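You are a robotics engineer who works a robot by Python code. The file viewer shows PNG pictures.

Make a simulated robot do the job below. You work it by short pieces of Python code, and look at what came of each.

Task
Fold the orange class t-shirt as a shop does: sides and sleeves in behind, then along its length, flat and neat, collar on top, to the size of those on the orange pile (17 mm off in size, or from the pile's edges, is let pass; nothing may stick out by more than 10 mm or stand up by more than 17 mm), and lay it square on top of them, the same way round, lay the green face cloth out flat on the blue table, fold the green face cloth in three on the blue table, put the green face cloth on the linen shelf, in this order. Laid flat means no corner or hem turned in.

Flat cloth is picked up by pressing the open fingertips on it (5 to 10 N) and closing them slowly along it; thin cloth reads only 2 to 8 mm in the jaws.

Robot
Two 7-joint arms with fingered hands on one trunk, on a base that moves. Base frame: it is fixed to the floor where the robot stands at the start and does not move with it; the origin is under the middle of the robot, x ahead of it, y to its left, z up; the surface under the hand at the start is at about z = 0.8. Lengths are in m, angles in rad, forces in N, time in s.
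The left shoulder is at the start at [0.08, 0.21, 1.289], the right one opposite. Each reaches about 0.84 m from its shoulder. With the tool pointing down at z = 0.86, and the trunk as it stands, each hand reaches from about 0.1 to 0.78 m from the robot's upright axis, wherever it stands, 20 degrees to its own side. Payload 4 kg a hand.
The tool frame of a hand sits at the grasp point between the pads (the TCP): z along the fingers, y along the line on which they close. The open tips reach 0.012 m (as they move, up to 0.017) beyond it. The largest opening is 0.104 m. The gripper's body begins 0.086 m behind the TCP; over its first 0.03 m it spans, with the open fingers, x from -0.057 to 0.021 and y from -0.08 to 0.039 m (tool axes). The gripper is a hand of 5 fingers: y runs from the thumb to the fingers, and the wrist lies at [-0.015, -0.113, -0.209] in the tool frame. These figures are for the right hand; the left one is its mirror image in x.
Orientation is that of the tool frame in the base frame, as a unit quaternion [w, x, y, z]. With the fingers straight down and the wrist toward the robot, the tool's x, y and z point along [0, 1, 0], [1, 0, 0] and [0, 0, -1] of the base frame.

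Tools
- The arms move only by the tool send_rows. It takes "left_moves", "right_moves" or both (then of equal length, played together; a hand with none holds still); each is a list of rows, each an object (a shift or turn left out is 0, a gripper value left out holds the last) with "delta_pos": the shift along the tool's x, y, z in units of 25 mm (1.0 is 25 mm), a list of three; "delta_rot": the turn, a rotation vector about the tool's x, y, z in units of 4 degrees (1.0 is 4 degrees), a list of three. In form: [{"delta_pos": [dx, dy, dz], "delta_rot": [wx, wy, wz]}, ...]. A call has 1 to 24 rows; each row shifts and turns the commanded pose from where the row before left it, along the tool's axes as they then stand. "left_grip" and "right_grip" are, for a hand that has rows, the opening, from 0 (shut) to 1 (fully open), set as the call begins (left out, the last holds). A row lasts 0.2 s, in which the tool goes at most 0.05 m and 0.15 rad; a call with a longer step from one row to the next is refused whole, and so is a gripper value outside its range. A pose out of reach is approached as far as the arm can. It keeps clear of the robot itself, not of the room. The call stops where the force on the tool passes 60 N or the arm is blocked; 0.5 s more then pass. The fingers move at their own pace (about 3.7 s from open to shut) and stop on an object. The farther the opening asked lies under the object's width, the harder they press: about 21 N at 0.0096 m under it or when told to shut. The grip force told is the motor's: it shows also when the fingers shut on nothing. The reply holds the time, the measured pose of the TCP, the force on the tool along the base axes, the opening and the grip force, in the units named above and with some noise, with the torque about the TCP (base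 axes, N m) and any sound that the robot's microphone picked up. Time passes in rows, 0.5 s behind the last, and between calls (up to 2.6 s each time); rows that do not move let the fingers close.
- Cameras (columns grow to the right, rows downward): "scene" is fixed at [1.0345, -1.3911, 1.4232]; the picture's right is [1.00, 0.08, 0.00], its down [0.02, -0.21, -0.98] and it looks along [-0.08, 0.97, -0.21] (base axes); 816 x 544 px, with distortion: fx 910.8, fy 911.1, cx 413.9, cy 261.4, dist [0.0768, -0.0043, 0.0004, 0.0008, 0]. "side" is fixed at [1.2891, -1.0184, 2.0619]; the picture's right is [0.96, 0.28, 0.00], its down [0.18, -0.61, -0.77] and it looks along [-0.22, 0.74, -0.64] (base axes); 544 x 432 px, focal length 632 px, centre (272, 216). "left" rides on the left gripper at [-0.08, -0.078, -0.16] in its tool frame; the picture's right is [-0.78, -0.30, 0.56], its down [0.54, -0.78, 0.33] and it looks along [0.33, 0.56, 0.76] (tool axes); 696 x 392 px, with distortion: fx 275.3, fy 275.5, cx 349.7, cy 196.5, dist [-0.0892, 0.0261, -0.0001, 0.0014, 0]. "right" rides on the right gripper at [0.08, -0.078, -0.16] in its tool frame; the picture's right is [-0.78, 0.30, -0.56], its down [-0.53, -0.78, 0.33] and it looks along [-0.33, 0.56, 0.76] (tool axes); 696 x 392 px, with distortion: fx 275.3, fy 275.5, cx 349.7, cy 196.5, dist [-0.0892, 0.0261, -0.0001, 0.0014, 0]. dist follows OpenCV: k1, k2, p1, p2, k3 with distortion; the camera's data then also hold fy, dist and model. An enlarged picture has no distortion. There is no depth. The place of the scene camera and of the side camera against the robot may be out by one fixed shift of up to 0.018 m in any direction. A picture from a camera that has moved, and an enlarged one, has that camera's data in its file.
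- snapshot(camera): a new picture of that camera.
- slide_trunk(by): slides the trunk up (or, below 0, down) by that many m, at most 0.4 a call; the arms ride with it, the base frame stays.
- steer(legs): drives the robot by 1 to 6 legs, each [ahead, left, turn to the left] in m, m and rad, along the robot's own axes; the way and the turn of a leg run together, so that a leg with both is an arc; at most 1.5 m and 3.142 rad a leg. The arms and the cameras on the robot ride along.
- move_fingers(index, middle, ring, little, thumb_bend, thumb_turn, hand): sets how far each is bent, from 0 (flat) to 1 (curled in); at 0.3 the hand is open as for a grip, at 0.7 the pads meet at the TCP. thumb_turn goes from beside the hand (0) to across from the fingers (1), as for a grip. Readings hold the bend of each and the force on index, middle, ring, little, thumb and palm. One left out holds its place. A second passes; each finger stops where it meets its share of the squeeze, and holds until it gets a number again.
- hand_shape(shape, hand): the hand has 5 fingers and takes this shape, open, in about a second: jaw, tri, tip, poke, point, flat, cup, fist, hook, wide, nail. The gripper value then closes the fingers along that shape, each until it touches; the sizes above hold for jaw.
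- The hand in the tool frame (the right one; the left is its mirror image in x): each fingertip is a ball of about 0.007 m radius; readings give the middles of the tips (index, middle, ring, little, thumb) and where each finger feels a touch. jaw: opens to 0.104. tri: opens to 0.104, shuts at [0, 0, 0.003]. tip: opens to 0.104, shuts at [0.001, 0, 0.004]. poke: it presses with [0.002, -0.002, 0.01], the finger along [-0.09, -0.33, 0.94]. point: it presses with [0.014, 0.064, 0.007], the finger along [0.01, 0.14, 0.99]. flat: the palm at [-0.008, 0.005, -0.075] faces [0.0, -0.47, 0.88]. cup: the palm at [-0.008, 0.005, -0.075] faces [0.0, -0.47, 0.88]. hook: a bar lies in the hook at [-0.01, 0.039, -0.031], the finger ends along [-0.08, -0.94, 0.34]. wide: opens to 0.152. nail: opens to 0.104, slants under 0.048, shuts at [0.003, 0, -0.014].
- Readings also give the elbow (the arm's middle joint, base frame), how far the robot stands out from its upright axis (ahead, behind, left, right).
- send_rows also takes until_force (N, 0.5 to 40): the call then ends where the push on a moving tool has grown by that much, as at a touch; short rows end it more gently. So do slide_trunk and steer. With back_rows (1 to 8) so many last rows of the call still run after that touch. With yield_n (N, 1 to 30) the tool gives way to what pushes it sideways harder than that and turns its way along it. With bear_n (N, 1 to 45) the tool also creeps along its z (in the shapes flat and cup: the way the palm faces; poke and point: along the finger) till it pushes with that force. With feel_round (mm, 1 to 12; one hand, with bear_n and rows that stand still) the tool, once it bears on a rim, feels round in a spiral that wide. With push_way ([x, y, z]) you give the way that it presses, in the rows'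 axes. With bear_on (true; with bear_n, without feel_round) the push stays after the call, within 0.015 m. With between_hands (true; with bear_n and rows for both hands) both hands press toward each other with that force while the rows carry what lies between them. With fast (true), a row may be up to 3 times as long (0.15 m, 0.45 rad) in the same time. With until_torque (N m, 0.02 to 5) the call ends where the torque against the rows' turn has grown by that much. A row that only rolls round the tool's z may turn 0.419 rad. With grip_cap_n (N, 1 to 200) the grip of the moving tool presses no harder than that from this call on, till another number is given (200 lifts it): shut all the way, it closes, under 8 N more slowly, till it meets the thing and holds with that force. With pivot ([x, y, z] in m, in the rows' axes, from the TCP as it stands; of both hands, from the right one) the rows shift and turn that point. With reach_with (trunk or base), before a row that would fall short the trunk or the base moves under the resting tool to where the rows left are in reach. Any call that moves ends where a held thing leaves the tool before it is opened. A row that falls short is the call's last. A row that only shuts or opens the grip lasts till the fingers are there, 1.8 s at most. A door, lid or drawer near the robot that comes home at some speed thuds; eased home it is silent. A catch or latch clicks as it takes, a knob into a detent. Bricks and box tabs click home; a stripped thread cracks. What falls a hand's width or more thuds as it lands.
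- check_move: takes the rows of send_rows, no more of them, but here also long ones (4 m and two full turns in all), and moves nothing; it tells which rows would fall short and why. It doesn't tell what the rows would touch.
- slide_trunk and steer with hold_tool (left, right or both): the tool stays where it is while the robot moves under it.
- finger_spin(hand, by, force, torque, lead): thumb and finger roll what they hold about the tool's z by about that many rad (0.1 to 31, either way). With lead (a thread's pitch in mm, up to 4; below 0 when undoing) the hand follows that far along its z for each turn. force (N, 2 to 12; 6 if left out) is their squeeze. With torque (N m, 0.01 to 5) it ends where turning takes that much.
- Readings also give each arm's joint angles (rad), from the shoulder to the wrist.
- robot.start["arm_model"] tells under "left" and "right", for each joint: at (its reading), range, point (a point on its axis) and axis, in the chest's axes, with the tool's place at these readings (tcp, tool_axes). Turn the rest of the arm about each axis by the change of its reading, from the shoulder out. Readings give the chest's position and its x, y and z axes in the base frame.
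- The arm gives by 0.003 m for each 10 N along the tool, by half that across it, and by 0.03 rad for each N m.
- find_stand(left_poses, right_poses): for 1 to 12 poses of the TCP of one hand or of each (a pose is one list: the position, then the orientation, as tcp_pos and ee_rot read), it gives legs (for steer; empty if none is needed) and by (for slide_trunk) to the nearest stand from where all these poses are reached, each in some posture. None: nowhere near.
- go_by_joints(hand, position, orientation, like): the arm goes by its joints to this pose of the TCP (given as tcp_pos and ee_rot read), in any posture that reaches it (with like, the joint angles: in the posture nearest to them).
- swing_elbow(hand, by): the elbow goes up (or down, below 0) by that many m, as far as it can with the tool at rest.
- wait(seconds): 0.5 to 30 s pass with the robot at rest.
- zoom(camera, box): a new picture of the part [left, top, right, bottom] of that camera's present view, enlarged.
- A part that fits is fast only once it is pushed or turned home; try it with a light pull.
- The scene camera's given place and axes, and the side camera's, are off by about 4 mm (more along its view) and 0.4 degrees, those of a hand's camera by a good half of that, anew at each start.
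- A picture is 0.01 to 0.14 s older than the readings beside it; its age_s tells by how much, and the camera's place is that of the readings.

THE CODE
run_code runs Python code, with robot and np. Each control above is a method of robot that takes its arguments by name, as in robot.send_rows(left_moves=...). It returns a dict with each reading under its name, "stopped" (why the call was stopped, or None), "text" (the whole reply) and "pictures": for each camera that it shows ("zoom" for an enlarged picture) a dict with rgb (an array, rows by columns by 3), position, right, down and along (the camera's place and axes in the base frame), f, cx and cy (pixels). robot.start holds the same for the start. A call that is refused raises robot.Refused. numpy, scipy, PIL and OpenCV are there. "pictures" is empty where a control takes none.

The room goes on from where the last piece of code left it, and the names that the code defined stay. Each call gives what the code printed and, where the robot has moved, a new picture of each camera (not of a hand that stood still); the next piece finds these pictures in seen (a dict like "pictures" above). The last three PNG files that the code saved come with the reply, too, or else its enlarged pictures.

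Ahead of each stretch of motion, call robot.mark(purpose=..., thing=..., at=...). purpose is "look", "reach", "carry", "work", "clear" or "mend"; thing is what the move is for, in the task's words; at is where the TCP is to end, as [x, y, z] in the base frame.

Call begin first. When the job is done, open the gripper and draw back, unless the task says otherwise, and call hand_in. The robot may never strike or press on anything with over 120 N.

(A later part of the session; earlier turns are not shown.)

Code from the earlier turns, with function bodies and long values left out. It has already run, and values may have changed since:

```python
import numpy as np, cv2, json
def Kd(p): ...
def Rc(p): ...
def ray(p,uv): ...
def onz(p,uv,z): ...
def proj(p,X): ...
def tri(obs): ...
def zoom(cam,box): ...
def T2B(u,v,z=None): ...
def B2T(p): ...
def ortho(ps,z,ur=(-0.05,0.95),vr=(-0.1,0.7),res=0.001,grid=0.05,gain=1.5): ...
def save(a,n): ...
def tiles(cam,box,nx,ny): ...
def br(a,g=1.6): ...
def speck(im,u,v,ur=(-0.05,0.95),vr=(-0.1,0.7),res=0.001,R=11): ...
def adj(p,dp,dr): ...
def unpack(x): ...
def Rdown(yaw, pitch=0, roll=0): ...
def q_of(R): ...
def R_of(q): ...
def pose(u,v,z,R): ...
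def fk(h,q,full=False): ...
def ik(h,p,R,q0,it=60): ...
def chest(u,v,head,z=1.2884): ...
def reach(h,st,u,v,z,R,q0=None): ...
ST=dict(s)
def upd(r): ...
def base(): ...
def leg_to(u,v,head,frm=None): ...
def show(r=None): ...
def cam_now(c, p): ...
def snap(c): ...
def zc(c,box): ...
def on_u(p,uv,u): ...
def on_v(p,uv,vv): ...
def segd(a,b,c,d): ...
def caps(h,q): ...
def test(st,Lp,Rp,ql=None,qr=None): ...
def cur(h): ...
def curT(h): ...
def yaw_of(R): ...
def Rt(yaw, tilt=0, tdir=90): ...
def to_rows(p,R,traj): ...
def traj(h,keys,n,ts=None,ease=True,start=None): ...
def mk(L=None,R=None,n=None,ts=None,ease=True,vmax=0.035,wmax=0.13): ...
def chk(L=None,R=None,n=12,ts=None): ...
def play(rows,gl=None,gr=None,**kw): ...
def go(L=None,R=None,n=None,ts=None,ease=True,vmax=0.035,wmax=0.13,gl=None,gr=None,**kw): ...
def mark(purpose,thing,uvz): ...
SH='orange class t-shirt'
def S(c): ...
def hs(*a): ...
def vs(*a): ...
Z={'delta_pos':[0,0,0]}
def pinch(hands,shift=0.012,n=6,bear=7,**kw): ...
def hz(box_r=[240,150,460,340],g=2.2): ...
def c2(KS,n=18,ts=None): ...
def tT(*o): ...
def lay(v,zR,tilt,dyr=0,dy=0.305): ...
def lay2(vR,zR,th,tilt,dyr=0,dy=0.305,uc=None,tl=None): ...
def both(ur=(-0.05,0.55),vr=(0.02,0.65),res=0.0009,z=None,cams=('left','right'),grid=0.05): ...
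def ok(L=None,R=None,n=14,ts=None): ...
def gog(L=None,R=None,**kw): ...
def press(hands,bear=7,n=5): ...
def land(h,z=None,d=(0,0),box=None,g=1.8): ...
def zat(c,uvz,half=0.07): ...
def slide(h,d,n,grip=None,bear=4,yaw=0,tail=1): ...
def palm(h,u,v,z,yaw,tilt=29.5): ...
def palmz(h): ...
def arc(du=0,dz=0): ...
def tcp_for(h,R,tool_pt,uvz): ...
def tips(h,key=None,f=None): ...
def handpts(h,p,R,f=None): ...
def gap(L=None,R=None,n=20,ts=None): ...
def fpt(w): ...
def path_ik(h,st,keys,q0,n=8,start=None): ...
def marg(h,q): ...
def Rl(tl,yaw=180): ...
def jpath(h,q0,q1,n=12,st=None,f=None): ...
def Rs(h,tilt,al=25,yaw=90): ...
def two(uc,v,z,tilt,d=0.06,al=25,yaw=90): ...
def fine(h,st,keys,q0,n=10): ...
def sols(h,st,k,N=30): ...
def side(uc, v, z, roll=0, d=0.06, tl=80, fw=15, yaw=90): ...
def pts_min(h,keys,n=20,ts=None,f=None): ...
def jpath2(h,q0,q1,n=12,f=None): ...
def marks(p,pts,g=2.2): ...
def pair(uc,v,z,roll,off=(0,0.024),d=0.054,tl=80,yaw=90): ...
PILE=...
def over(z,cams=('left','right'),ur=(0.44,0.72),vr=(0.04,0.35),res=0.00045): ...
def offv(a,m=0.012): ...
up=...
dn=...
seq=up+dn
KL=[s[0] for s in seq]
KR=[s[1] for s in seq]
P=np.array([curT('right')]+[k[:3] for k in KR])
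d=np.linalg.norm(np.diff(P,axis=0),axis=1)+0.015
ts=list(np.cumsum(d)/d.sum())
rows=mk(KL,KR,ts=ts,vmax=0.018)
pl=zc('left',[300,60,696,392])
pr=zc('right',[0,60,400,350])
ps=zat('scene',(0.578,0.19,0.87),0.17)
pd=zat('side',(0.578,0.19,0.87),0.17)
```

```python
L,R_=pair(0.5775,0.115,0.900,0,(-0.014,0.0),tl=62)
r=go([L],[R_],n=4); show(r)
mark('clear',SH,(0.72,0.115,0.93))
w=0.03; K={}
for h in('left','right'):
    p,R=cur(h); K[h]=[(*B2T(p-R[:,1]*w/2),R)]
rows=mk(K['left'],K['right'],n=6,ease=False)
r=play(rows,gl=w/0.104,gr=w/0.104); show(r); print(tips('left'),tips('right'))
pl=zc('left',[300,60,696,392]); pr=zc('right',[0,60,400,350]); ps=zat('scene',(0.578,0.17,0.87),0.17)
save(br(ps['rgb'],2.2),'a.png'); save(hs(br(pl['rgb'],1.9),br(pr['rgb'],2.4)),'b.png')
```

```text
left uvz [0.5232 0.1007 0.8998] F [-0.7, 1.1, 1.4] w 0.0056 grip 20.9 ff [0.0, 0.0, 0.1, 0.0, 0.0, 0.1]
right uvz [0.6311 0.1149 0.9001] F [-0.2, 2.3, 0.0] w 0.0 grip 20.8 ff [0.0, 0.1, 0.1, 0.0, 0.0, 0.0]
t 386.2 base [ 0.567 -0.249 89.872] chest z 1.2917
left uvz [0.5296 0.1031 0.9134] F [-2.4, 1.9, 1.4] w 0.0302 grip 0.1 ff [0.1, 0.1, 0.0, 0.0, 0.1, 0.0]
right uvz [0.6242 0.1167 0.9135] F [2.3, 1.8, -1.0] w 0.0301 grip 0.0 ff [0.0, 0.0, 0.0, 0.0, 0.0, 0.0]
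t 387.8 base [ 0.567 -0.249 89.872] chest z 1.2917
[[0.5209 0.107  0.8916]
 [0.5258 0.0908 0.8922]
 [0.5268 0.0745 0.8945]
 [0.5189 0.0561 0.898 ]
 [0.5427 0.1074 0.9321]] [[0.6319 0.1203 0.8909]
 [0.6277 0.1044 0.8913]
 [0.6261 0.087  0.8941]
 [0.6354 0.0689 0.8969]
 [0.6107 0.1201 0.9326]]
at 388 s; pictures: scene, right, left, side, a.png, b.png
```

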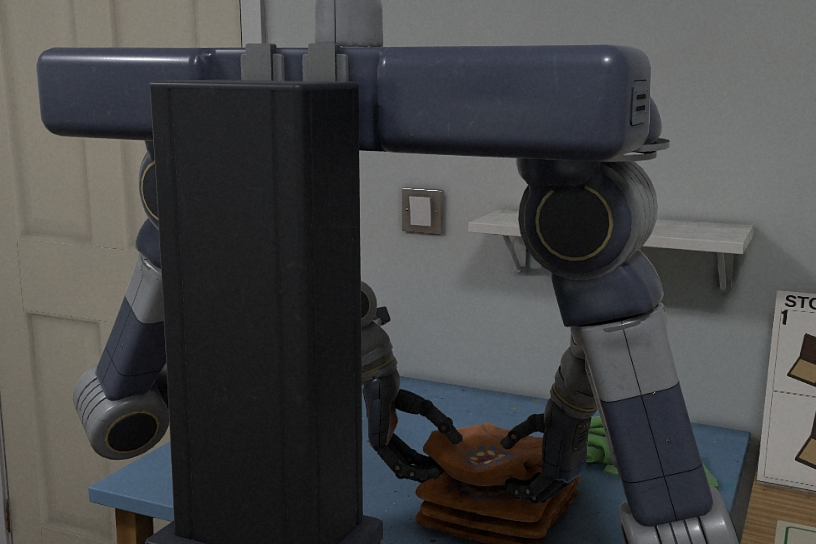

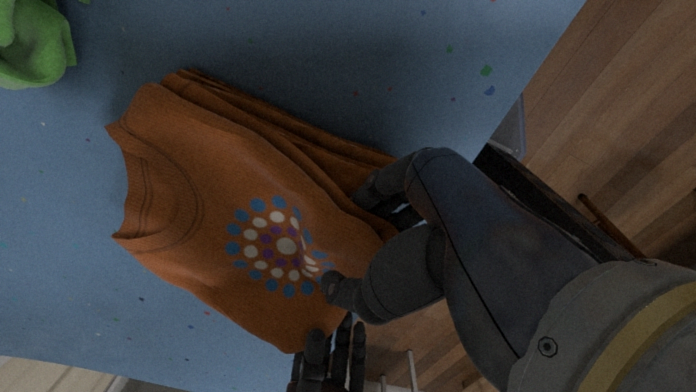

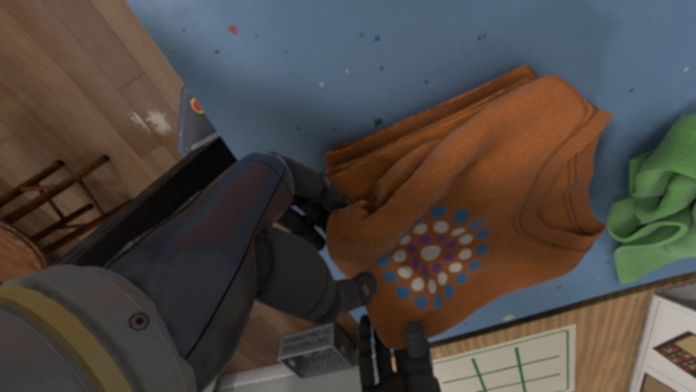

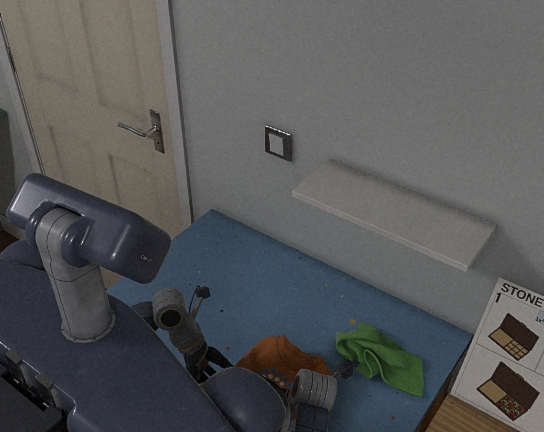

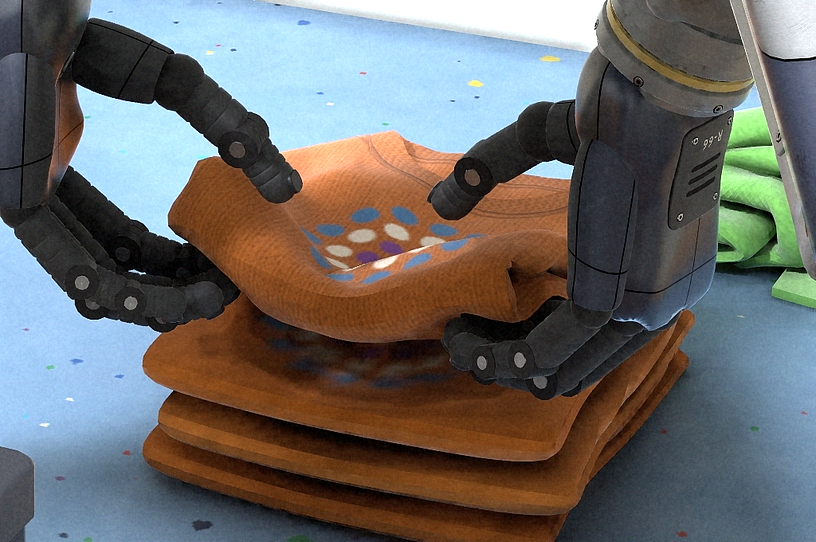

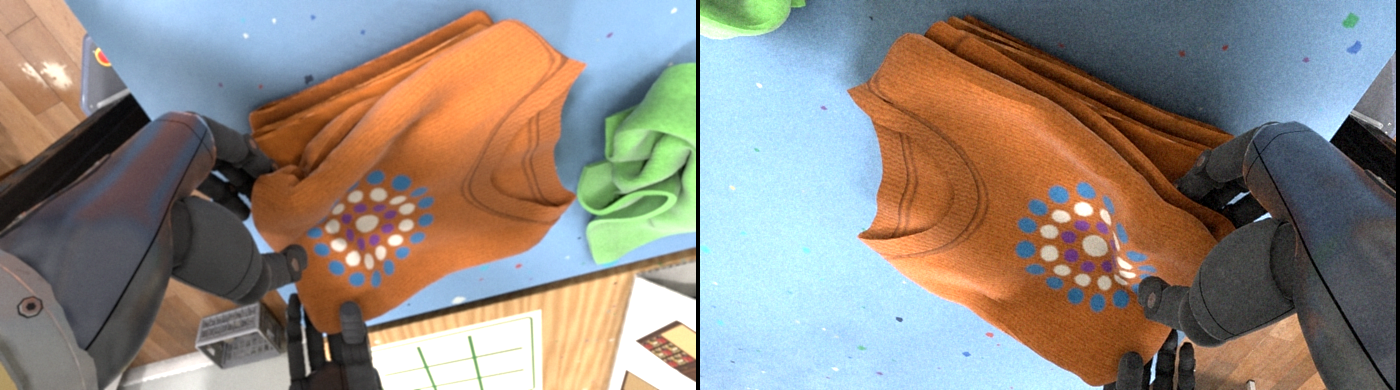

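```python
K={}
for h,s in(('left',-1),('right',1)):
    t=curT(h); R=cur(h)[1]; R2=side(0,0,0,0,tl=52)[0 if s<0 else 1][3]; R3=side(0,0,0,0,tl=30,fw=-20)[0 if s<0 else 1][3]
    K[h]=[(t[0]+s*0.022,t[1]-0.002,t[2]-0.006,R),(t[0]+s*0.05,t[1]-0.003,t[2]-0.014,R2),(t[0]+s*0.085,t[1],t[2]+0.0,R2),(t[0]+s*0.10,t[1]+0.02,t[2]+0.05,R3)]
r=gog(K['left'],K['right'],ts=[0.27,0.52,0.72,1],vmax=0.016)
pl=zc('left',[300,60,696,392]); pr=zc('right',[0,60,400,350]); ps=zat('scene',(0.578,0.17,0.87),0.17); pd=zat('side',(0.578,0.19,0.87),0.17)
save(hs(br(ps['rgb'],2.2),br(pd['rgb'],2.5)),'a.png'); save(hs(br(pl['rgb'],1.9),br(pr['rgb'],2.4)),'b.png'); save(over(0.88),'c.png')
```

```text
left uvz [0.4299 0.1231 0.9637] F [-2.8, 1.7, 1.0] w 0.0302 grip 0.0 ff [0.0, 0.0, 0.0, 0.0, 0.1, 0.0]
right uvz [0.7238 0.1367 0.964 ] F [1.1, 1.9, -2.2] w 0.0301 grip 0.1 ff [0.0, 0.0, 0.0, 0.0, 0.0, 0.0]
t 393.1 base [ 0.567 -0.249 89.872] chest z 1.2904
at 393 s; pictures: scene, right, left, side, a.png, b.png, c.png
```

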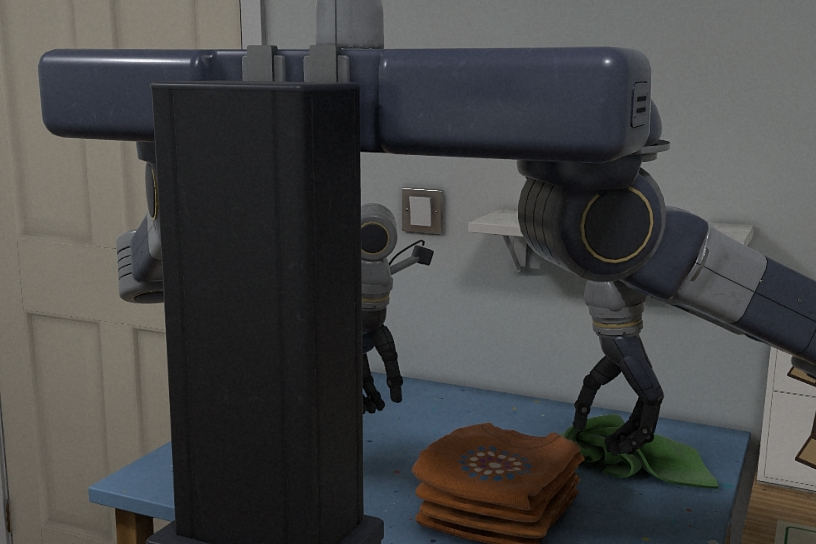

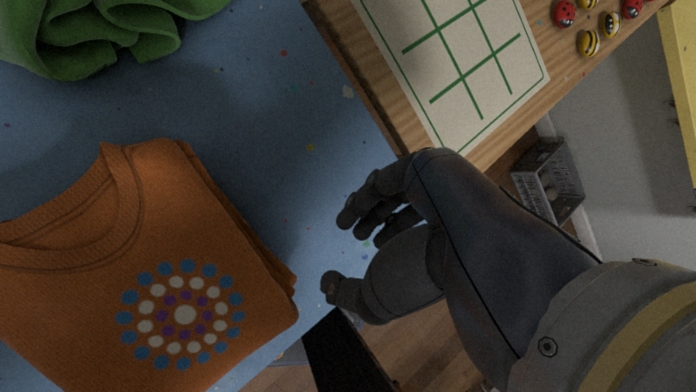

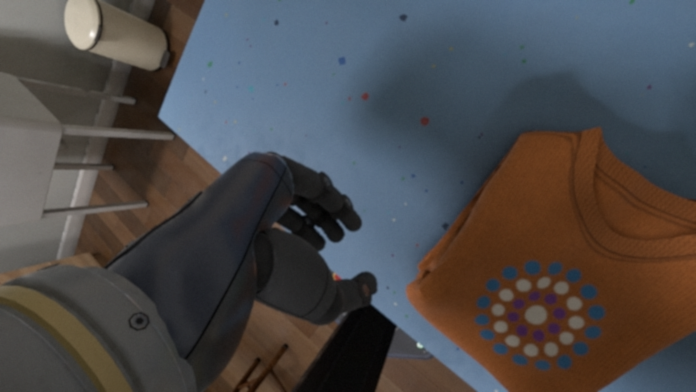

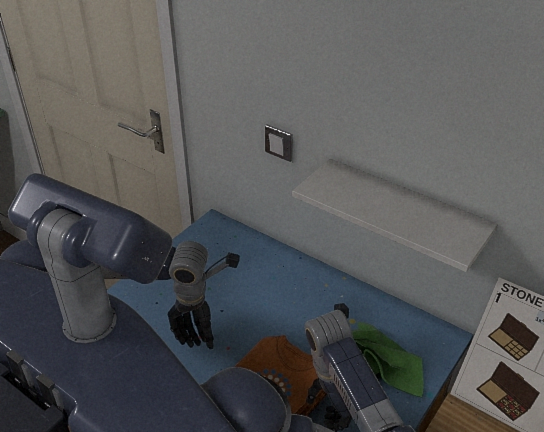

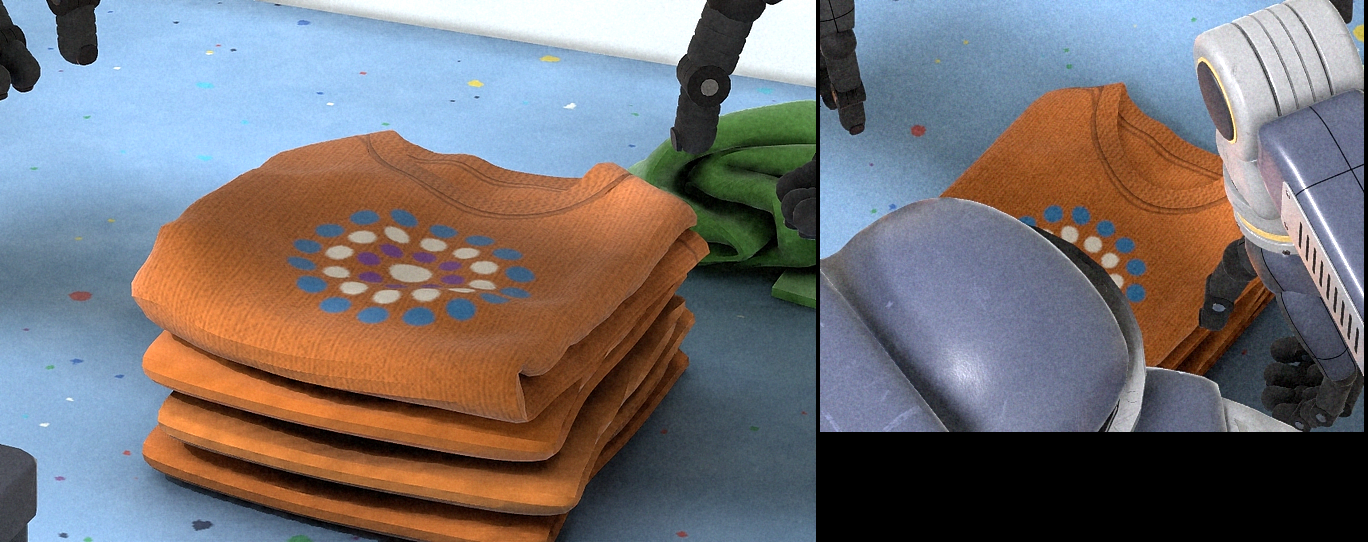

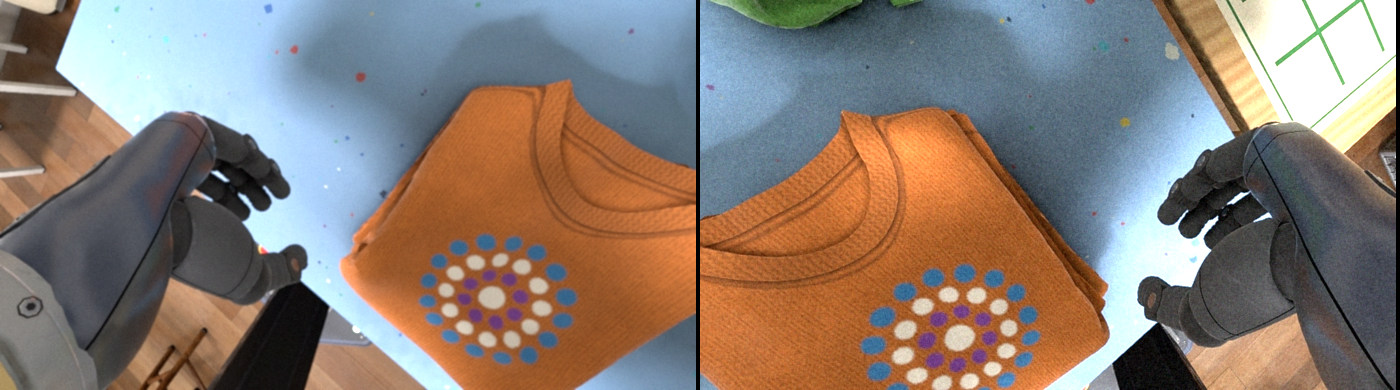

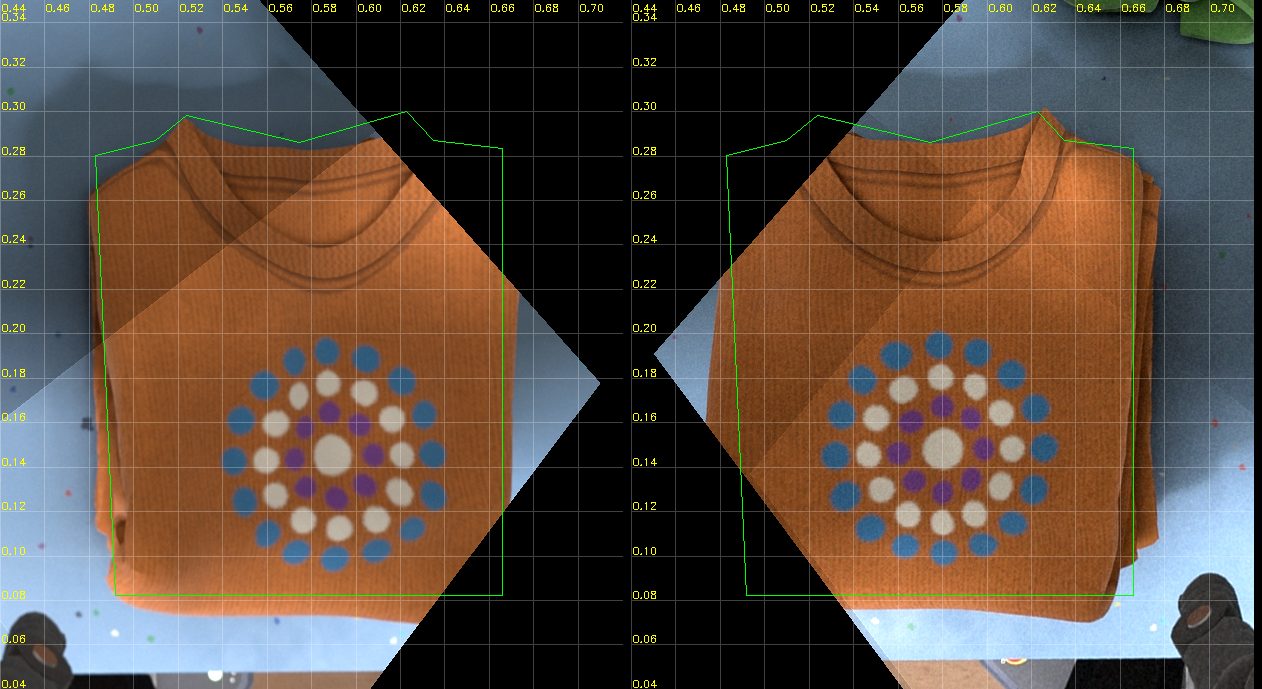

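```python
def tilesof(c,ur,vr,z,n=3):
    p=snap(c); h,w=p['rgb'].shape[:2]
    cs=proj(p,[T2B(u,v,z) for u in np.linspace(*ur,6) for v in np.linspace(*vr,6)])
    l,t=np.clip(cs.min(0),0,[w,h]); r_,b=np.clip(cs.max(0),0,[w,h])
    return [p]+[cam_now(c,q) for q in tiles(c,[l,t,r_,b],n,n)]
ur,vr=(0.47,0.69),(0.06,0.315)
TL=tilesof('left',ur,vr,0.885); TR=tilesof('right',ur,vr,0.885); TS=tilesof('scene',ur,vr,0.885,2)
from scipy import ndimage as ndi
def feat(ps,z,res=0.0006):
    im=ortho(ps,z,ur=ur,vr=vr,res=res,grid=0,gain=1.0).astype(np.float32); m=im.sum(2)>0
    g=np.log(im.mean(2)+4); g=ndi.gaussian_filter(g,0.8)-ndi.gaussian_filter(g,4)
    m=ndi.binary_erosion(m,iterations=8); return g*m,m
zs=np.arange(0.86,0.915,0.001); C=[]
for z in zs:
    a,ma=feat(TL,z); b,mb=feat(TR,z); f=lambda x:ndi.gaussian_filter(x,7)
    C.append(f(a*b)/np.sqrt(f(a*a)*f(b*b)+1e-12)*(ma&mb))
C=np.array(C); H=zs[C.argmax(0)]; conf=C.max(0)
import matplotlib; 
def show_h(H,conf,th=0.45,lo=0.865,hi=0.905):
    im=cv2.applyColorMap(np.clip((H-lo)/(hi-lo)*255,0,255).astype(np.uint8),cv2.COLORMAP_JET)[...,::-1].copy(); im[conf<th]=0; return im
save(hs(show_h(H,conf),ortho(TR,0.885,ur=ur,vr=vr,res=0.0006,grid=0.02,gain=1.9)),'a.png')
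for v in np.arange(0.29,0.07,-0.02):
    i=int((vr[1]-v)/0.0006); print(round(v,2),' '.join(f'{(H[i,int((u-ur[0])/0.0006)]-0.86)*1000:3.0f}' if conf[i,int((u-ur[0])/0.0006)]>0.45 else '  .' for u in np.arange(0.49,0.675,0.015)))
```

```text
Traceback (most recent call last):
  File "code135", line 18, in <module>
    import matplotlib;
    ^^^^^^^^^^^^^^^^^
ModuleNotFoundError: No module named 'matplotlib'
at 393 s; pictures: 911_zoom.png, 912_zoom.png, 913_zoom.png
```

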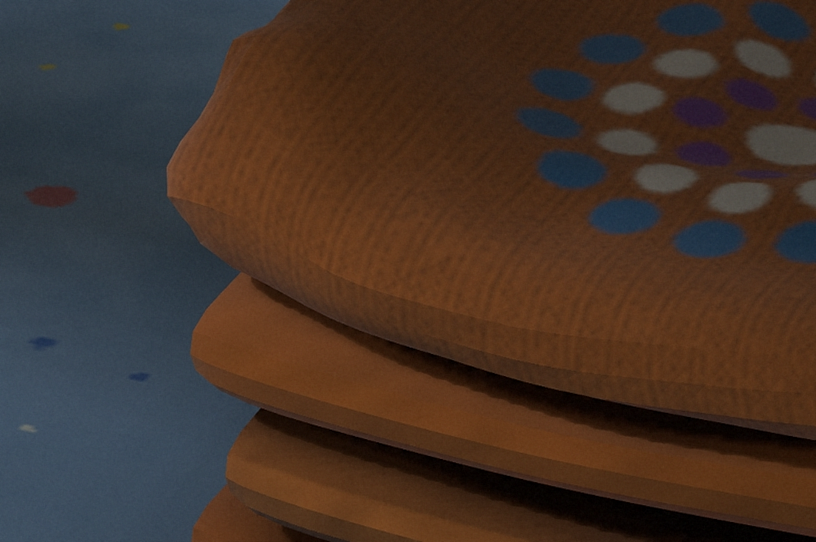

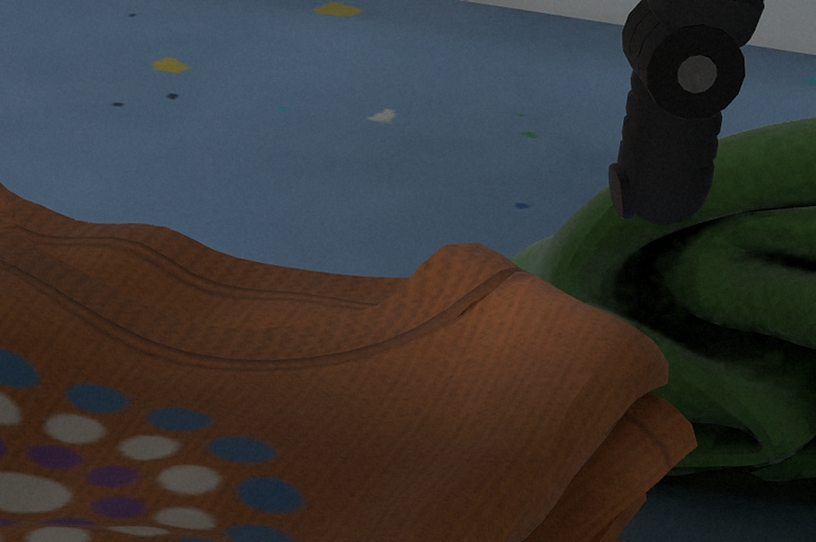

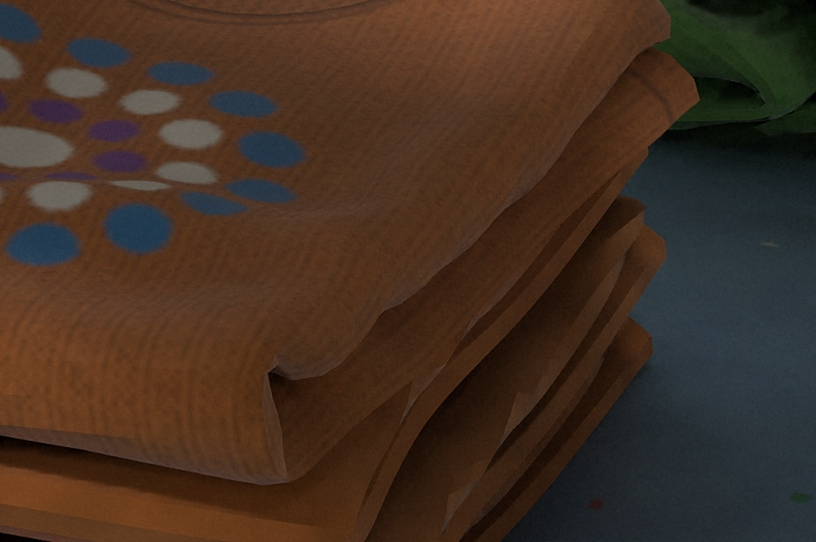

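```python
def show_h(H,conf,th=0.45,lo=0.865,hi=0.905):
    im=cv2.applyColorMap(np.clip((H-lo)/(hi-lo)*255,0,255).astype(np.uint8),cv2.COLORMAP_JET)[...,::-1].copy(); im[conf<th]=0; return im
save(hs(show_h(H,conf),ortho(TR,0.885,ur=ur,vr=vr,res=0.0006,grid=0.02,gain=1.9)),'a.png')
print('    ',' '.join(f'{u*1000:3.0f}' for u in np.arange(0.49,0.675,0.015)))
for v in np.arange(0.29,0.07,-0.02):
    i=int((vr[1]-v)/0.0006); print(f'{v:.2f}',' '.join(f'{(H[i,int((u-ur[0])/0.0006)]-0.86)*1000:3.0f}' if conf[i,int((u-ur[0])/0.0006)]>0.45 else '  .' for u in np.arange(0.49,0.675,0.015)))
```

```text
490 505 520 535 550 565 580 595 610 625 640 655 670
0.29   .   .   .   .   3   2   .   .   .   .   .   .   .
0.27   .   .   5   7   2   0   .  42   .   .   .   .   .
0.25   .   .   .  28   .   .   .   .   .  29   .   .   .
0.23   .   .   .   .  28  24   .   .  29   .   .   .   .
0.21   .   .   .   .   .   .   .   .   .   .   .   .   .
0.19   .   .   .   .   .   .  43   .   .   .   .   .  18
0.17   .   .   .   .  18   .   .  12   .   .   .   .  18
0.15   .   .   .   .   .   .  30  28   0   .   .   .  19
0.13   .   .   .   .  31   0   .  47  32   .   .   .   .
0.11   .   .   .   .   .   .  16  46   .   .   .   .   .
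0.09   .   .   .   .   .   .   .   .   .   .   .   .   .
at 393 s; pictures: a.png
```

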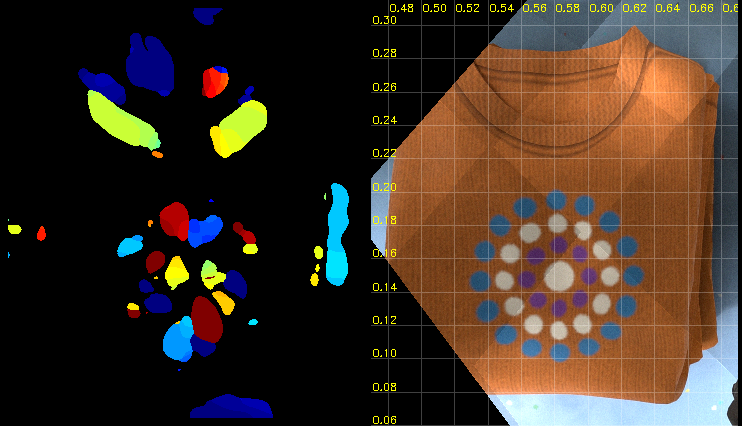

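```python
def rep(n,*o):
    X,e=tT(*o); print(f'{n:12s}',np.round(X,3),'h',round((X[2]-0.86)*1000),e)
rep('print',(ps,(410,273)),(pl,(492,297)),(pr,(259,339)))
rep('dot L',(ps,(300,263)),(pl,(428,281)))
rep('dot R',(ps,(520,275)),(pr,(323,292)))
rep('dot far',(ps,(441,228)),(pl,(556,272)),(pr,(207,290)))
rep('dot near',(ps,(372,316)),(pl,(429,321)))
rep('nose L',(ps,(132,290)),(pl,(342,262)))
rep('bump L',(ps,(160,228)),(pl,(364,243)))
rep('bump L2',(ps,(266,160)),(pl,(425,165)))
rep('sh L',(ps,(325,139)),(pl,(472,91)))
rep('tip L',(ps,(392,131)),(pl,(570,80)),(pd,(305,83)))
rep('nose R top',(ps,(520,373)),(pr,(400,335)))
rep('nose R bot',(ps,(525,418)),(pr,(408,330)))
rep('tip R',(ps,(610,163)),(pr,(142,111)))
rep('collar R',(ps,(628,172)),(pr,(174,117)))
rep('sh R',(ps,(697,215)),(pr,(247,112)))
rep('hem R',(ps,(709,245)),(pr,(265,115)))
rep('pile R near',(ps,(552,452)),(pr,(405,300)))
for px in [(200,200),(230,180),(290,148)]: print('sil',np.round(on_u(ps,px,0.497),3))
```

```text
print        [0.585 0.148 0.886] h 26 [1.6, 1.5, 2.3]
dot L        [0.546 0.127 0.89 ] h 30 [0.2, 0.2]
dot R        [0.632 0.149 0.892] h 32 [0.7, 0.7]
dot far      [0.588 0.191 0.893] h 33 [7.0, 7.4, 5.3]
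dot near     [0.579 0.101 0.883] h 23 [7.9, 7.9]
nose L       [0.489 0.089 0.883] h 23 [0.9, 0.9]
bump L       [0.489 0.12  0.897] h 37 [2.1, 2.1]
bump L2      [0.493 0.201 0.896] h 36 [6.5, 6.5]
sh L         [0.49  0.265 0.88 ] h 20 [11.0, 11.0]
tip L        [0.523 0.298 0.881] h 21 [1.4, 1.1, 2.0]
nose R top   [0.651 0.083 0.885] h 25 [2.2, 2.2]
nose R bot   [0.656 0.074 0.872] h 12 [2.8, 2.8]
tip R        [0.625 0.301 0.881] h 21 [1.3, 1.3]
collar R     [0.636 0.289 0.884] h 24 [1.0, 1.0]
sh R         [0.67  0.272 0.877] h 17 [0.7, 0.7]
hem R        [0.677 0.267 0.866] h 6 [1.2, 1.2]
pile R near  [0.665 0.087 0.853] h -7 [1.0, 1.0]
sil [0.497 0.136 0.905]
sil [0.497 0.167 0.902]
sil [0.497 0.234 0.891]
at 393 s; pictures: none, as the robot has not moved
```

```python
a=zc('left',[395,120,560,320]); b=zat('side',(0.5,0.2,0.88),0.08); c_=zat('scene',(0.5,0.17,0.885),0.08)
save(hs(br(a['rgb'],2.2),br(b['rgb'],2.6)),'a.png'); save(hs(br(c_['rgb'],2.4),br(zc('right',[160,125,330,335])['rgb'],2.8)),'b.png')
print(ST['left_joint angles'],ST['right_joint angles'],B2T(np.array(ST['left_elbow'])),B2T(np.array(ST['right_elbow'])))
```

```text
[0.855, 1.091, -1.627, 1.976, 1.016, -1.785, 2.311] [0.876, 1.108, -1.613, 1.934, 1.025, -1.773, 2.246] [ 0.1458 -0.0082  1.153 ] [ 0.9989 -0.0129  1.157 ]
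at 393 s; pictures: a.png, b.png
```

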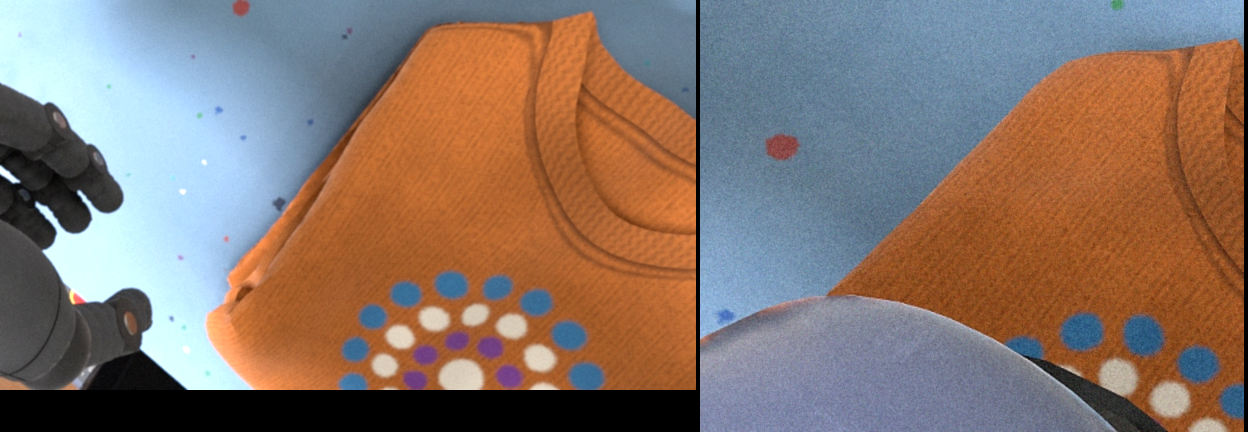

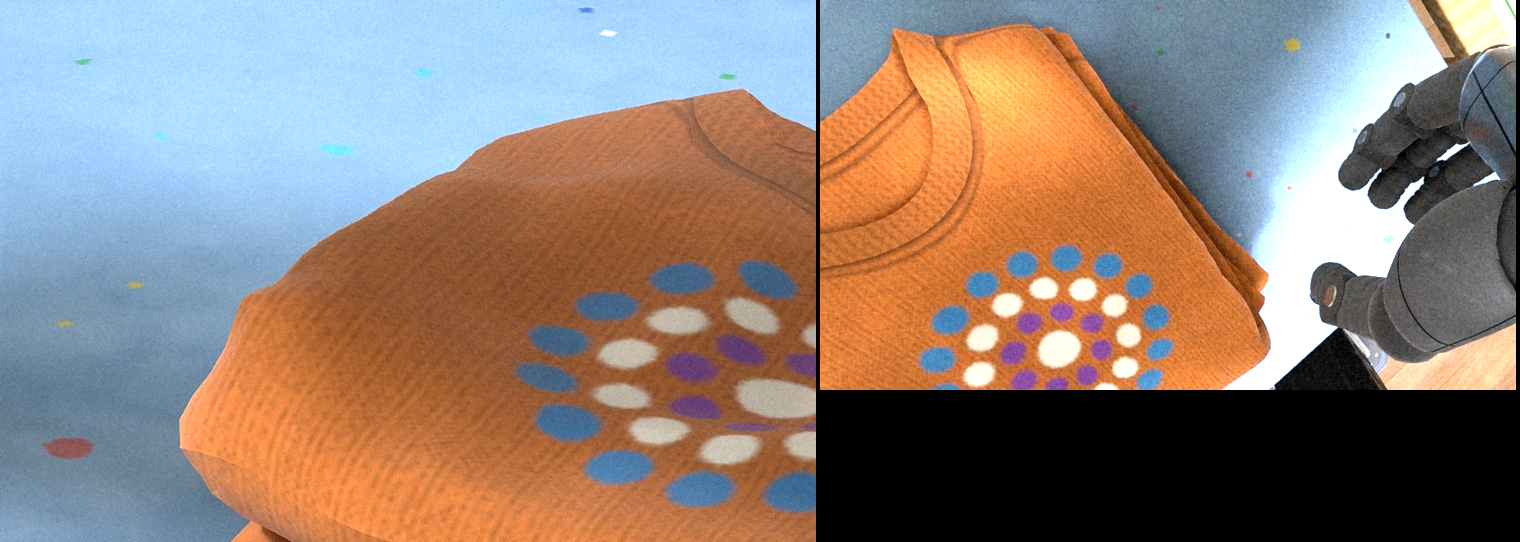

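```python
FF=[[-0.0103,0.0911,-0.0191],[0.0108,0.1014,-0.0136],[0.0326,0.0896,-0.0166],[0.0568,0.0691,-0.0291],[-0.0459,0.054,-0.0461]]
for yaw in(80,70,60):
    KL=[(0.47,0.14,0.94,Rt(100,5,90)),palm('left',0.505,0.125,0.935,yaw),palm('left',0.505,0.125,0.885,yaw)]
    Q,e,m,dq,el=fine('left',base(),[(*curT('left'),cur('left')[1])]+KL,np.array(ST['left_joint angles']),8); print(yaw,round(e,4),round(m,2),round(dq,2),np.round(Q[-1],2),np.round(el[-1],2),ok(KL,None))
    print(np.round(tips('left',KL[-1],FF),3)[:,:2].ravel())
print(gap(KL,None))
```

```text
80 0.0002 0.05 0.16 [ 0.57  0.85 -2.52  1.62 -0.64 -1.36  2.16] [0.22 0.02 1.1 ] True
[0.541 0.223 0.522 0.238 0.499 0.23  0.471 0.211 0.568 0.172]
70 0.001 0.05 0.22 [ 1.04  0.71 -2.52  1.63 -0.96 -0.92  1.9 ] [ 0.17 -0.08  1.07] True
[0.557 0.215 0.541 0.233 0.517 0.23  0.486 0.215 0.575 0.16 ]
60 0.0003 0.05 0.21 [ 1.17  0.73 -2.52  1.63 -1.1  -0.64  1.9 ] [ 0.16 -0.1   1.08] True
[0.572 0.205 0.56  0.225 0.535 0.226 0.502 0.217 0.58  0.147]
[0.249 0.233 0.216 0.203 0.195 0.197 0.191 0.193 0.196 0.193 0.18  0.173 0.173 0.175 0.178 0.18  0.182 0.184 0.186 0.187]
at 393 s; pictures: scene, side
```

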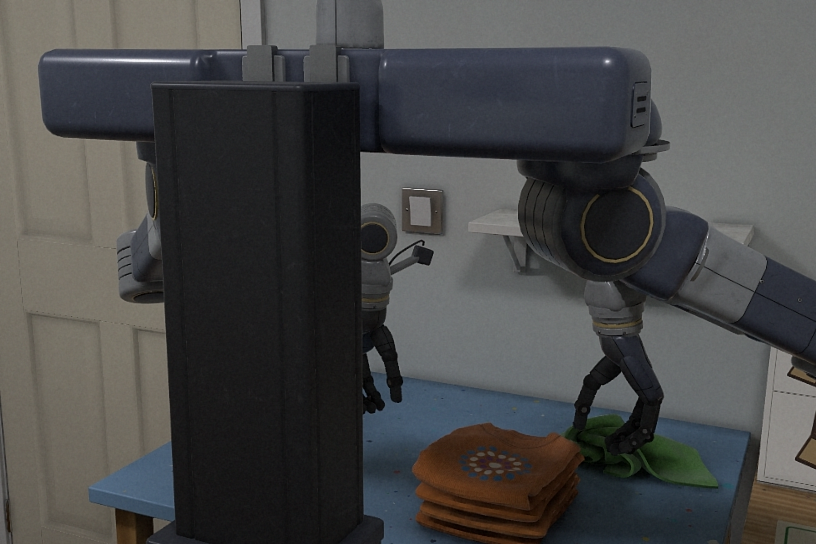

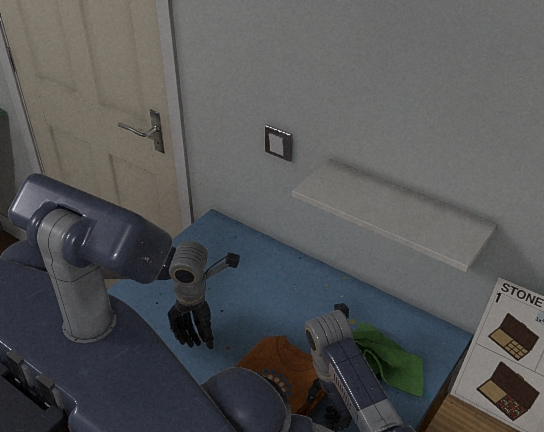

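```python
mark('work',SH,palm('left',0.505,0.125,0.882,80)[:3])
r=upd(robot.hand_shape(shape='flat',hand='left'))
KL=[(0.47,0.14,0.935,Rt(105,8,90)),palm('left',0.503,0.125,0.935,80),palm('left',0.505,0.125,0.892,80)]
r=gog(KL,None,vmax=0.025,ts=[0.4,0.75,1])
r=upd(robot.send_rows(left_moves=[Z]*14,bear_n=12)); show(r); print(palmz('left'),tips('left')[:,2])
im1=br(zat('scene',(0.578,0.17,0.87),0.17)['rgb'],2.2)
pz=palmz('left'); r=gog([palm('left',pz[0],pz[1],0.93,80),palm('left',0.47,0.11,0.975,85)],None,vmax=0.02)
ps2=zat('scene',(0.578,0.17,0.87),0.17)
save(hs(im1,br(ps2['rgb'],2.2)),'a.png'); save(over(0.88,cams=('right',)),'b.png')
```

```text
left uvz [0.5183 0.1553 0.8238] F [0.2, 0.2, -0.5] w 0.0 grip 0.1 ff [0.0, 0.0, 0.0, 0.0, 0.0, 0.1]
right uvz [0.7244 0.1369 0.9636] F [1.1, 2.1, -1.8] w 0.0301 grip 0.1 ff [0.1, 0.0, 0.0, 0.0, 0.0, 0.1]
t 400.5 base [ 0.567 -0.249 89.872] chest z 1.2912
left uvz [0.5195 0.1556 0.813 ] F [-0.4, 1.2, 10.1] w 0.0 grip 0.0 ff [0.0, 0.1, 0.0, 0.0, 0.1, 0.0]
right uvz [0.7244 0.1366 0.9638] F [1.1, 2.1, -1.7] w 0.0301 grip 0.1 ff [0.0, 0.1, 0.1, 0.0, 0.1, 0.1]
t 403.8 base [ 0.567 -0.249 89.872] chest z 1.2912
[0.5055 0.1248 0.8806] [0.8827 0.8826 0.8815 0.881  0.8823]
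left uvz [0.4797 0.142  0.9036] F [-0.3, 1.6, 1.2] w 0.096 grip 0.0 ff [0.0, 0.0, 0.0, 0.1, 0.0, 0.0]
right uvz [0.7239 0.1368 0.9641] F [1.3, 1.7, -0.2] w 0.0301 grip 0.2 ff [0.0, 0.0, 0.0, 0.0, 0.1, 0.1]
t 405.8 base [ 0.567 -0.249 89.872] chest z 1.2912
at 406 s; pictures: scene, left, side, a.png, b.png
```

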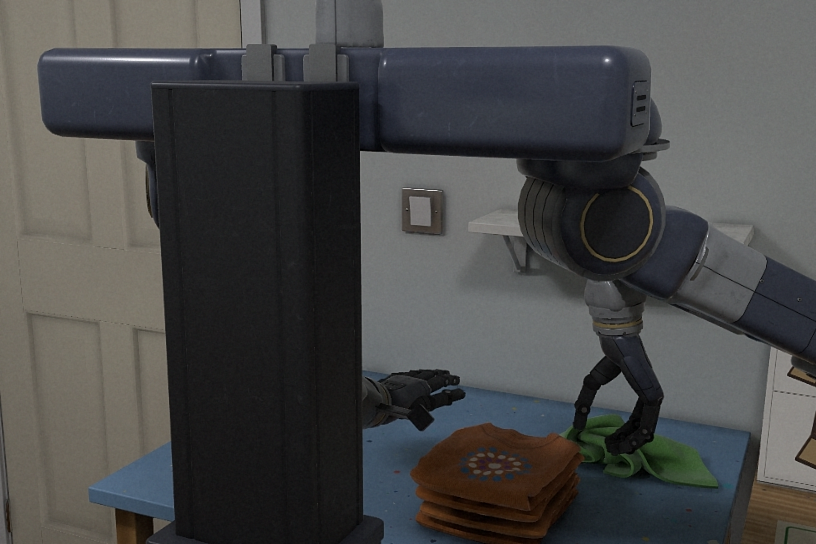

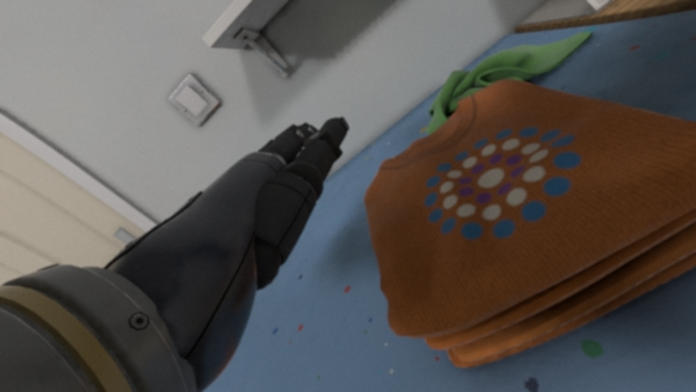

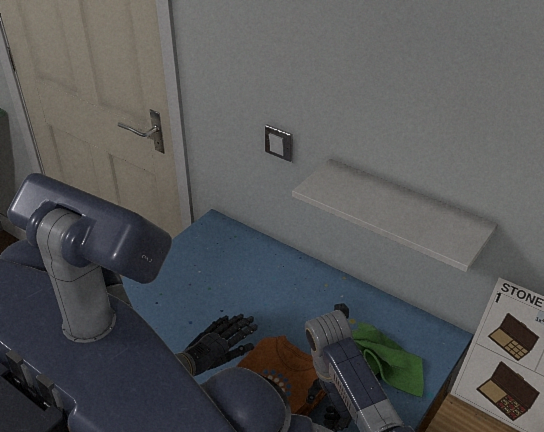

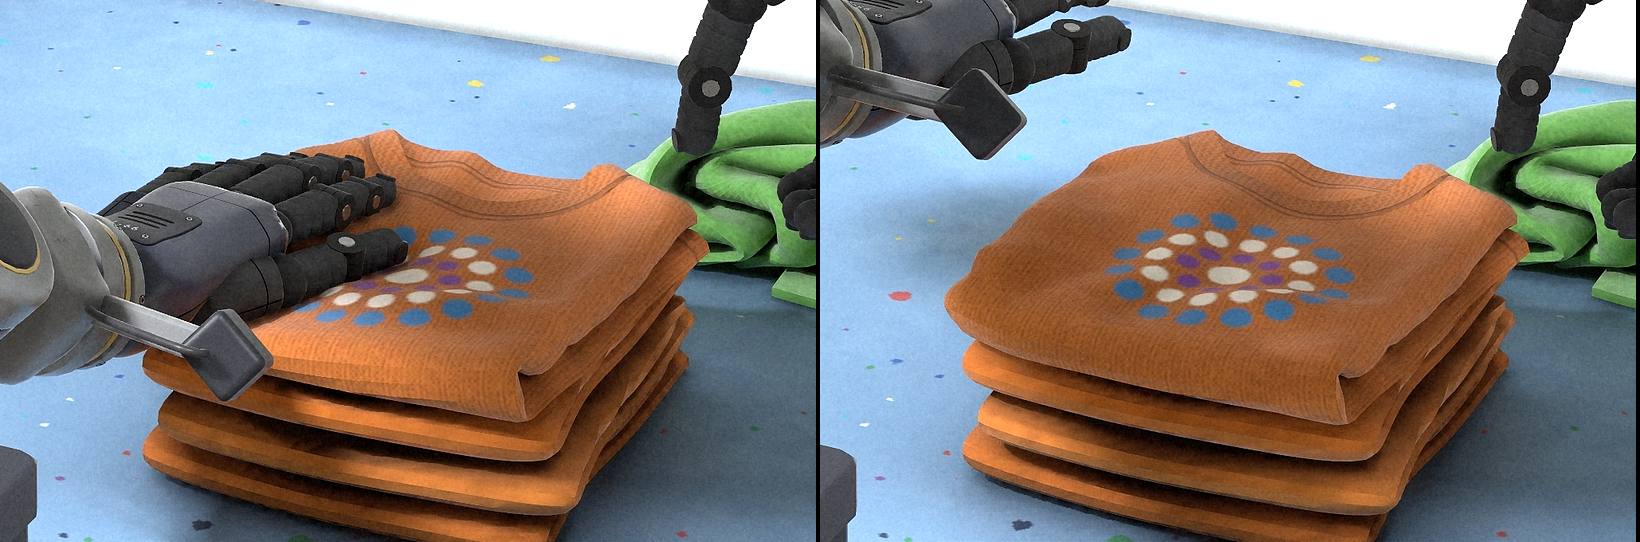

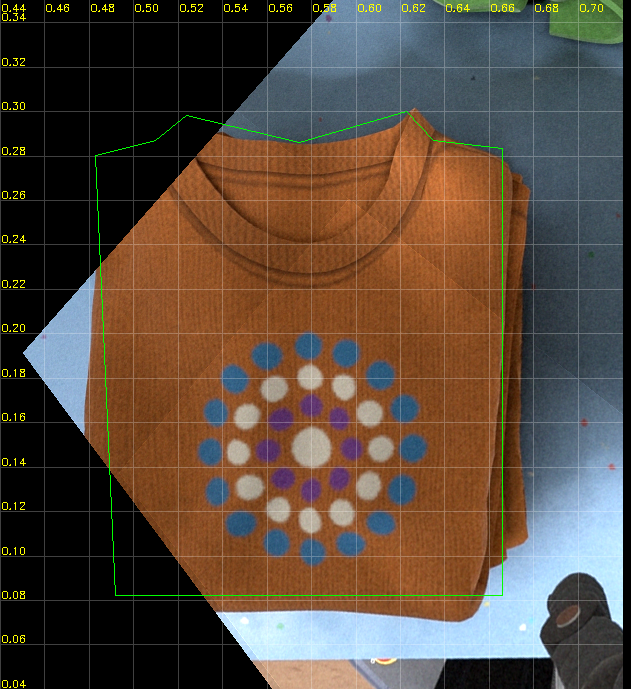

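```python
def sil(p,rows_,left=True):
    im=p['rgb'].astype(float); m=(im[...,0]>1.5*im[...,2])&(im[...,0]>1.25*im[...,1]); m=ndi.binary_opening(m,iterations=2)
    lab,n=ndi.label(m); m=lab==np.argmax(np.bincount(lab.ravel())[1:])+1
    return m
m2=sil(ps2,None); m1=sil(ps,None)
for x in range(140,340,20):
    y1=np.argmax(m1[:,x]); y2=np.argmax(m2[:,x]); print(x,y1,y2,np.round(on_u(ps,(x,y1),0.497),3),np.round(on_u(ps2,(x,y2),0.497),3))
pl=zc('left',[340,60,696,392]); save(br(pl['rgb'],2.0),'a.png')
pd=zat('side',(0.578,0.19,0.87),0.17); save(br(pd['rgb'],2.5),'b.png')
```

```text
140 269 281 [0.497 0.077 0.898] [0.497 0.077 0.893]
160 229 250 [0.497 0.096 0.908] [0.497 0.096 0.899]
180 217 237 [0.497 0.116 0.905] [0.497 0.116 0.897]
200 199 216 [0.497 0.136 0.905] [0.497 0.136 0.898]
220 188 200 [0.497 0.157 0.902] [0.497 0.157 0.897]
240 176 188 [0.497 0.178 0.899] [0.497 0.178 0.894]
260 167 175 [0.497 0.2   0.895] [0.497 0.2   0.891]
280 153 157 [0.497 0.223 0.893] [0.497 0.223 0.891]
300 148 150 [0.497 0.246 0.887] [0.497 0.246 0.886]
320 143 146 [0.497 0.27  0.88 ] [0.497 0.27  0.879]
at 406 s; pictures: a.png, b.png
```

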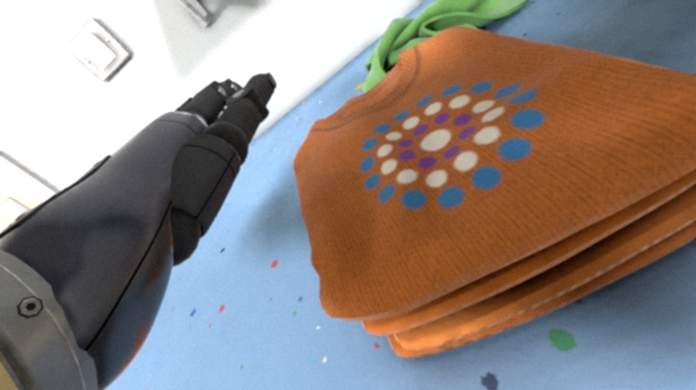

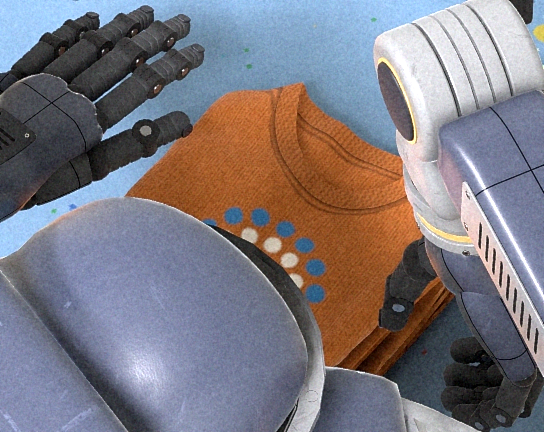

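```python
c_=zat('scene',(0.66,0.17,0.875),0.085); d_=zc('right',[160,125,330,335])
save(hs(br(c_['rgb'],2.4),br(d_['rgb'],2.8)),'a.png')
print(B2T(d_['position']),B2T(pl['position']))
save(ortho([snap('right')]+[d_],0.868,ur=(0.62,0.70),vr=(0.06,0.31),res=0.0004,grid=0.01,gain=2.6),'b.png')
```

```text
[0.7076 0.2175 1.1408] [ 0.5496 -0.012   1.0045]
at 406 s; pictures: a.png, b.png
```

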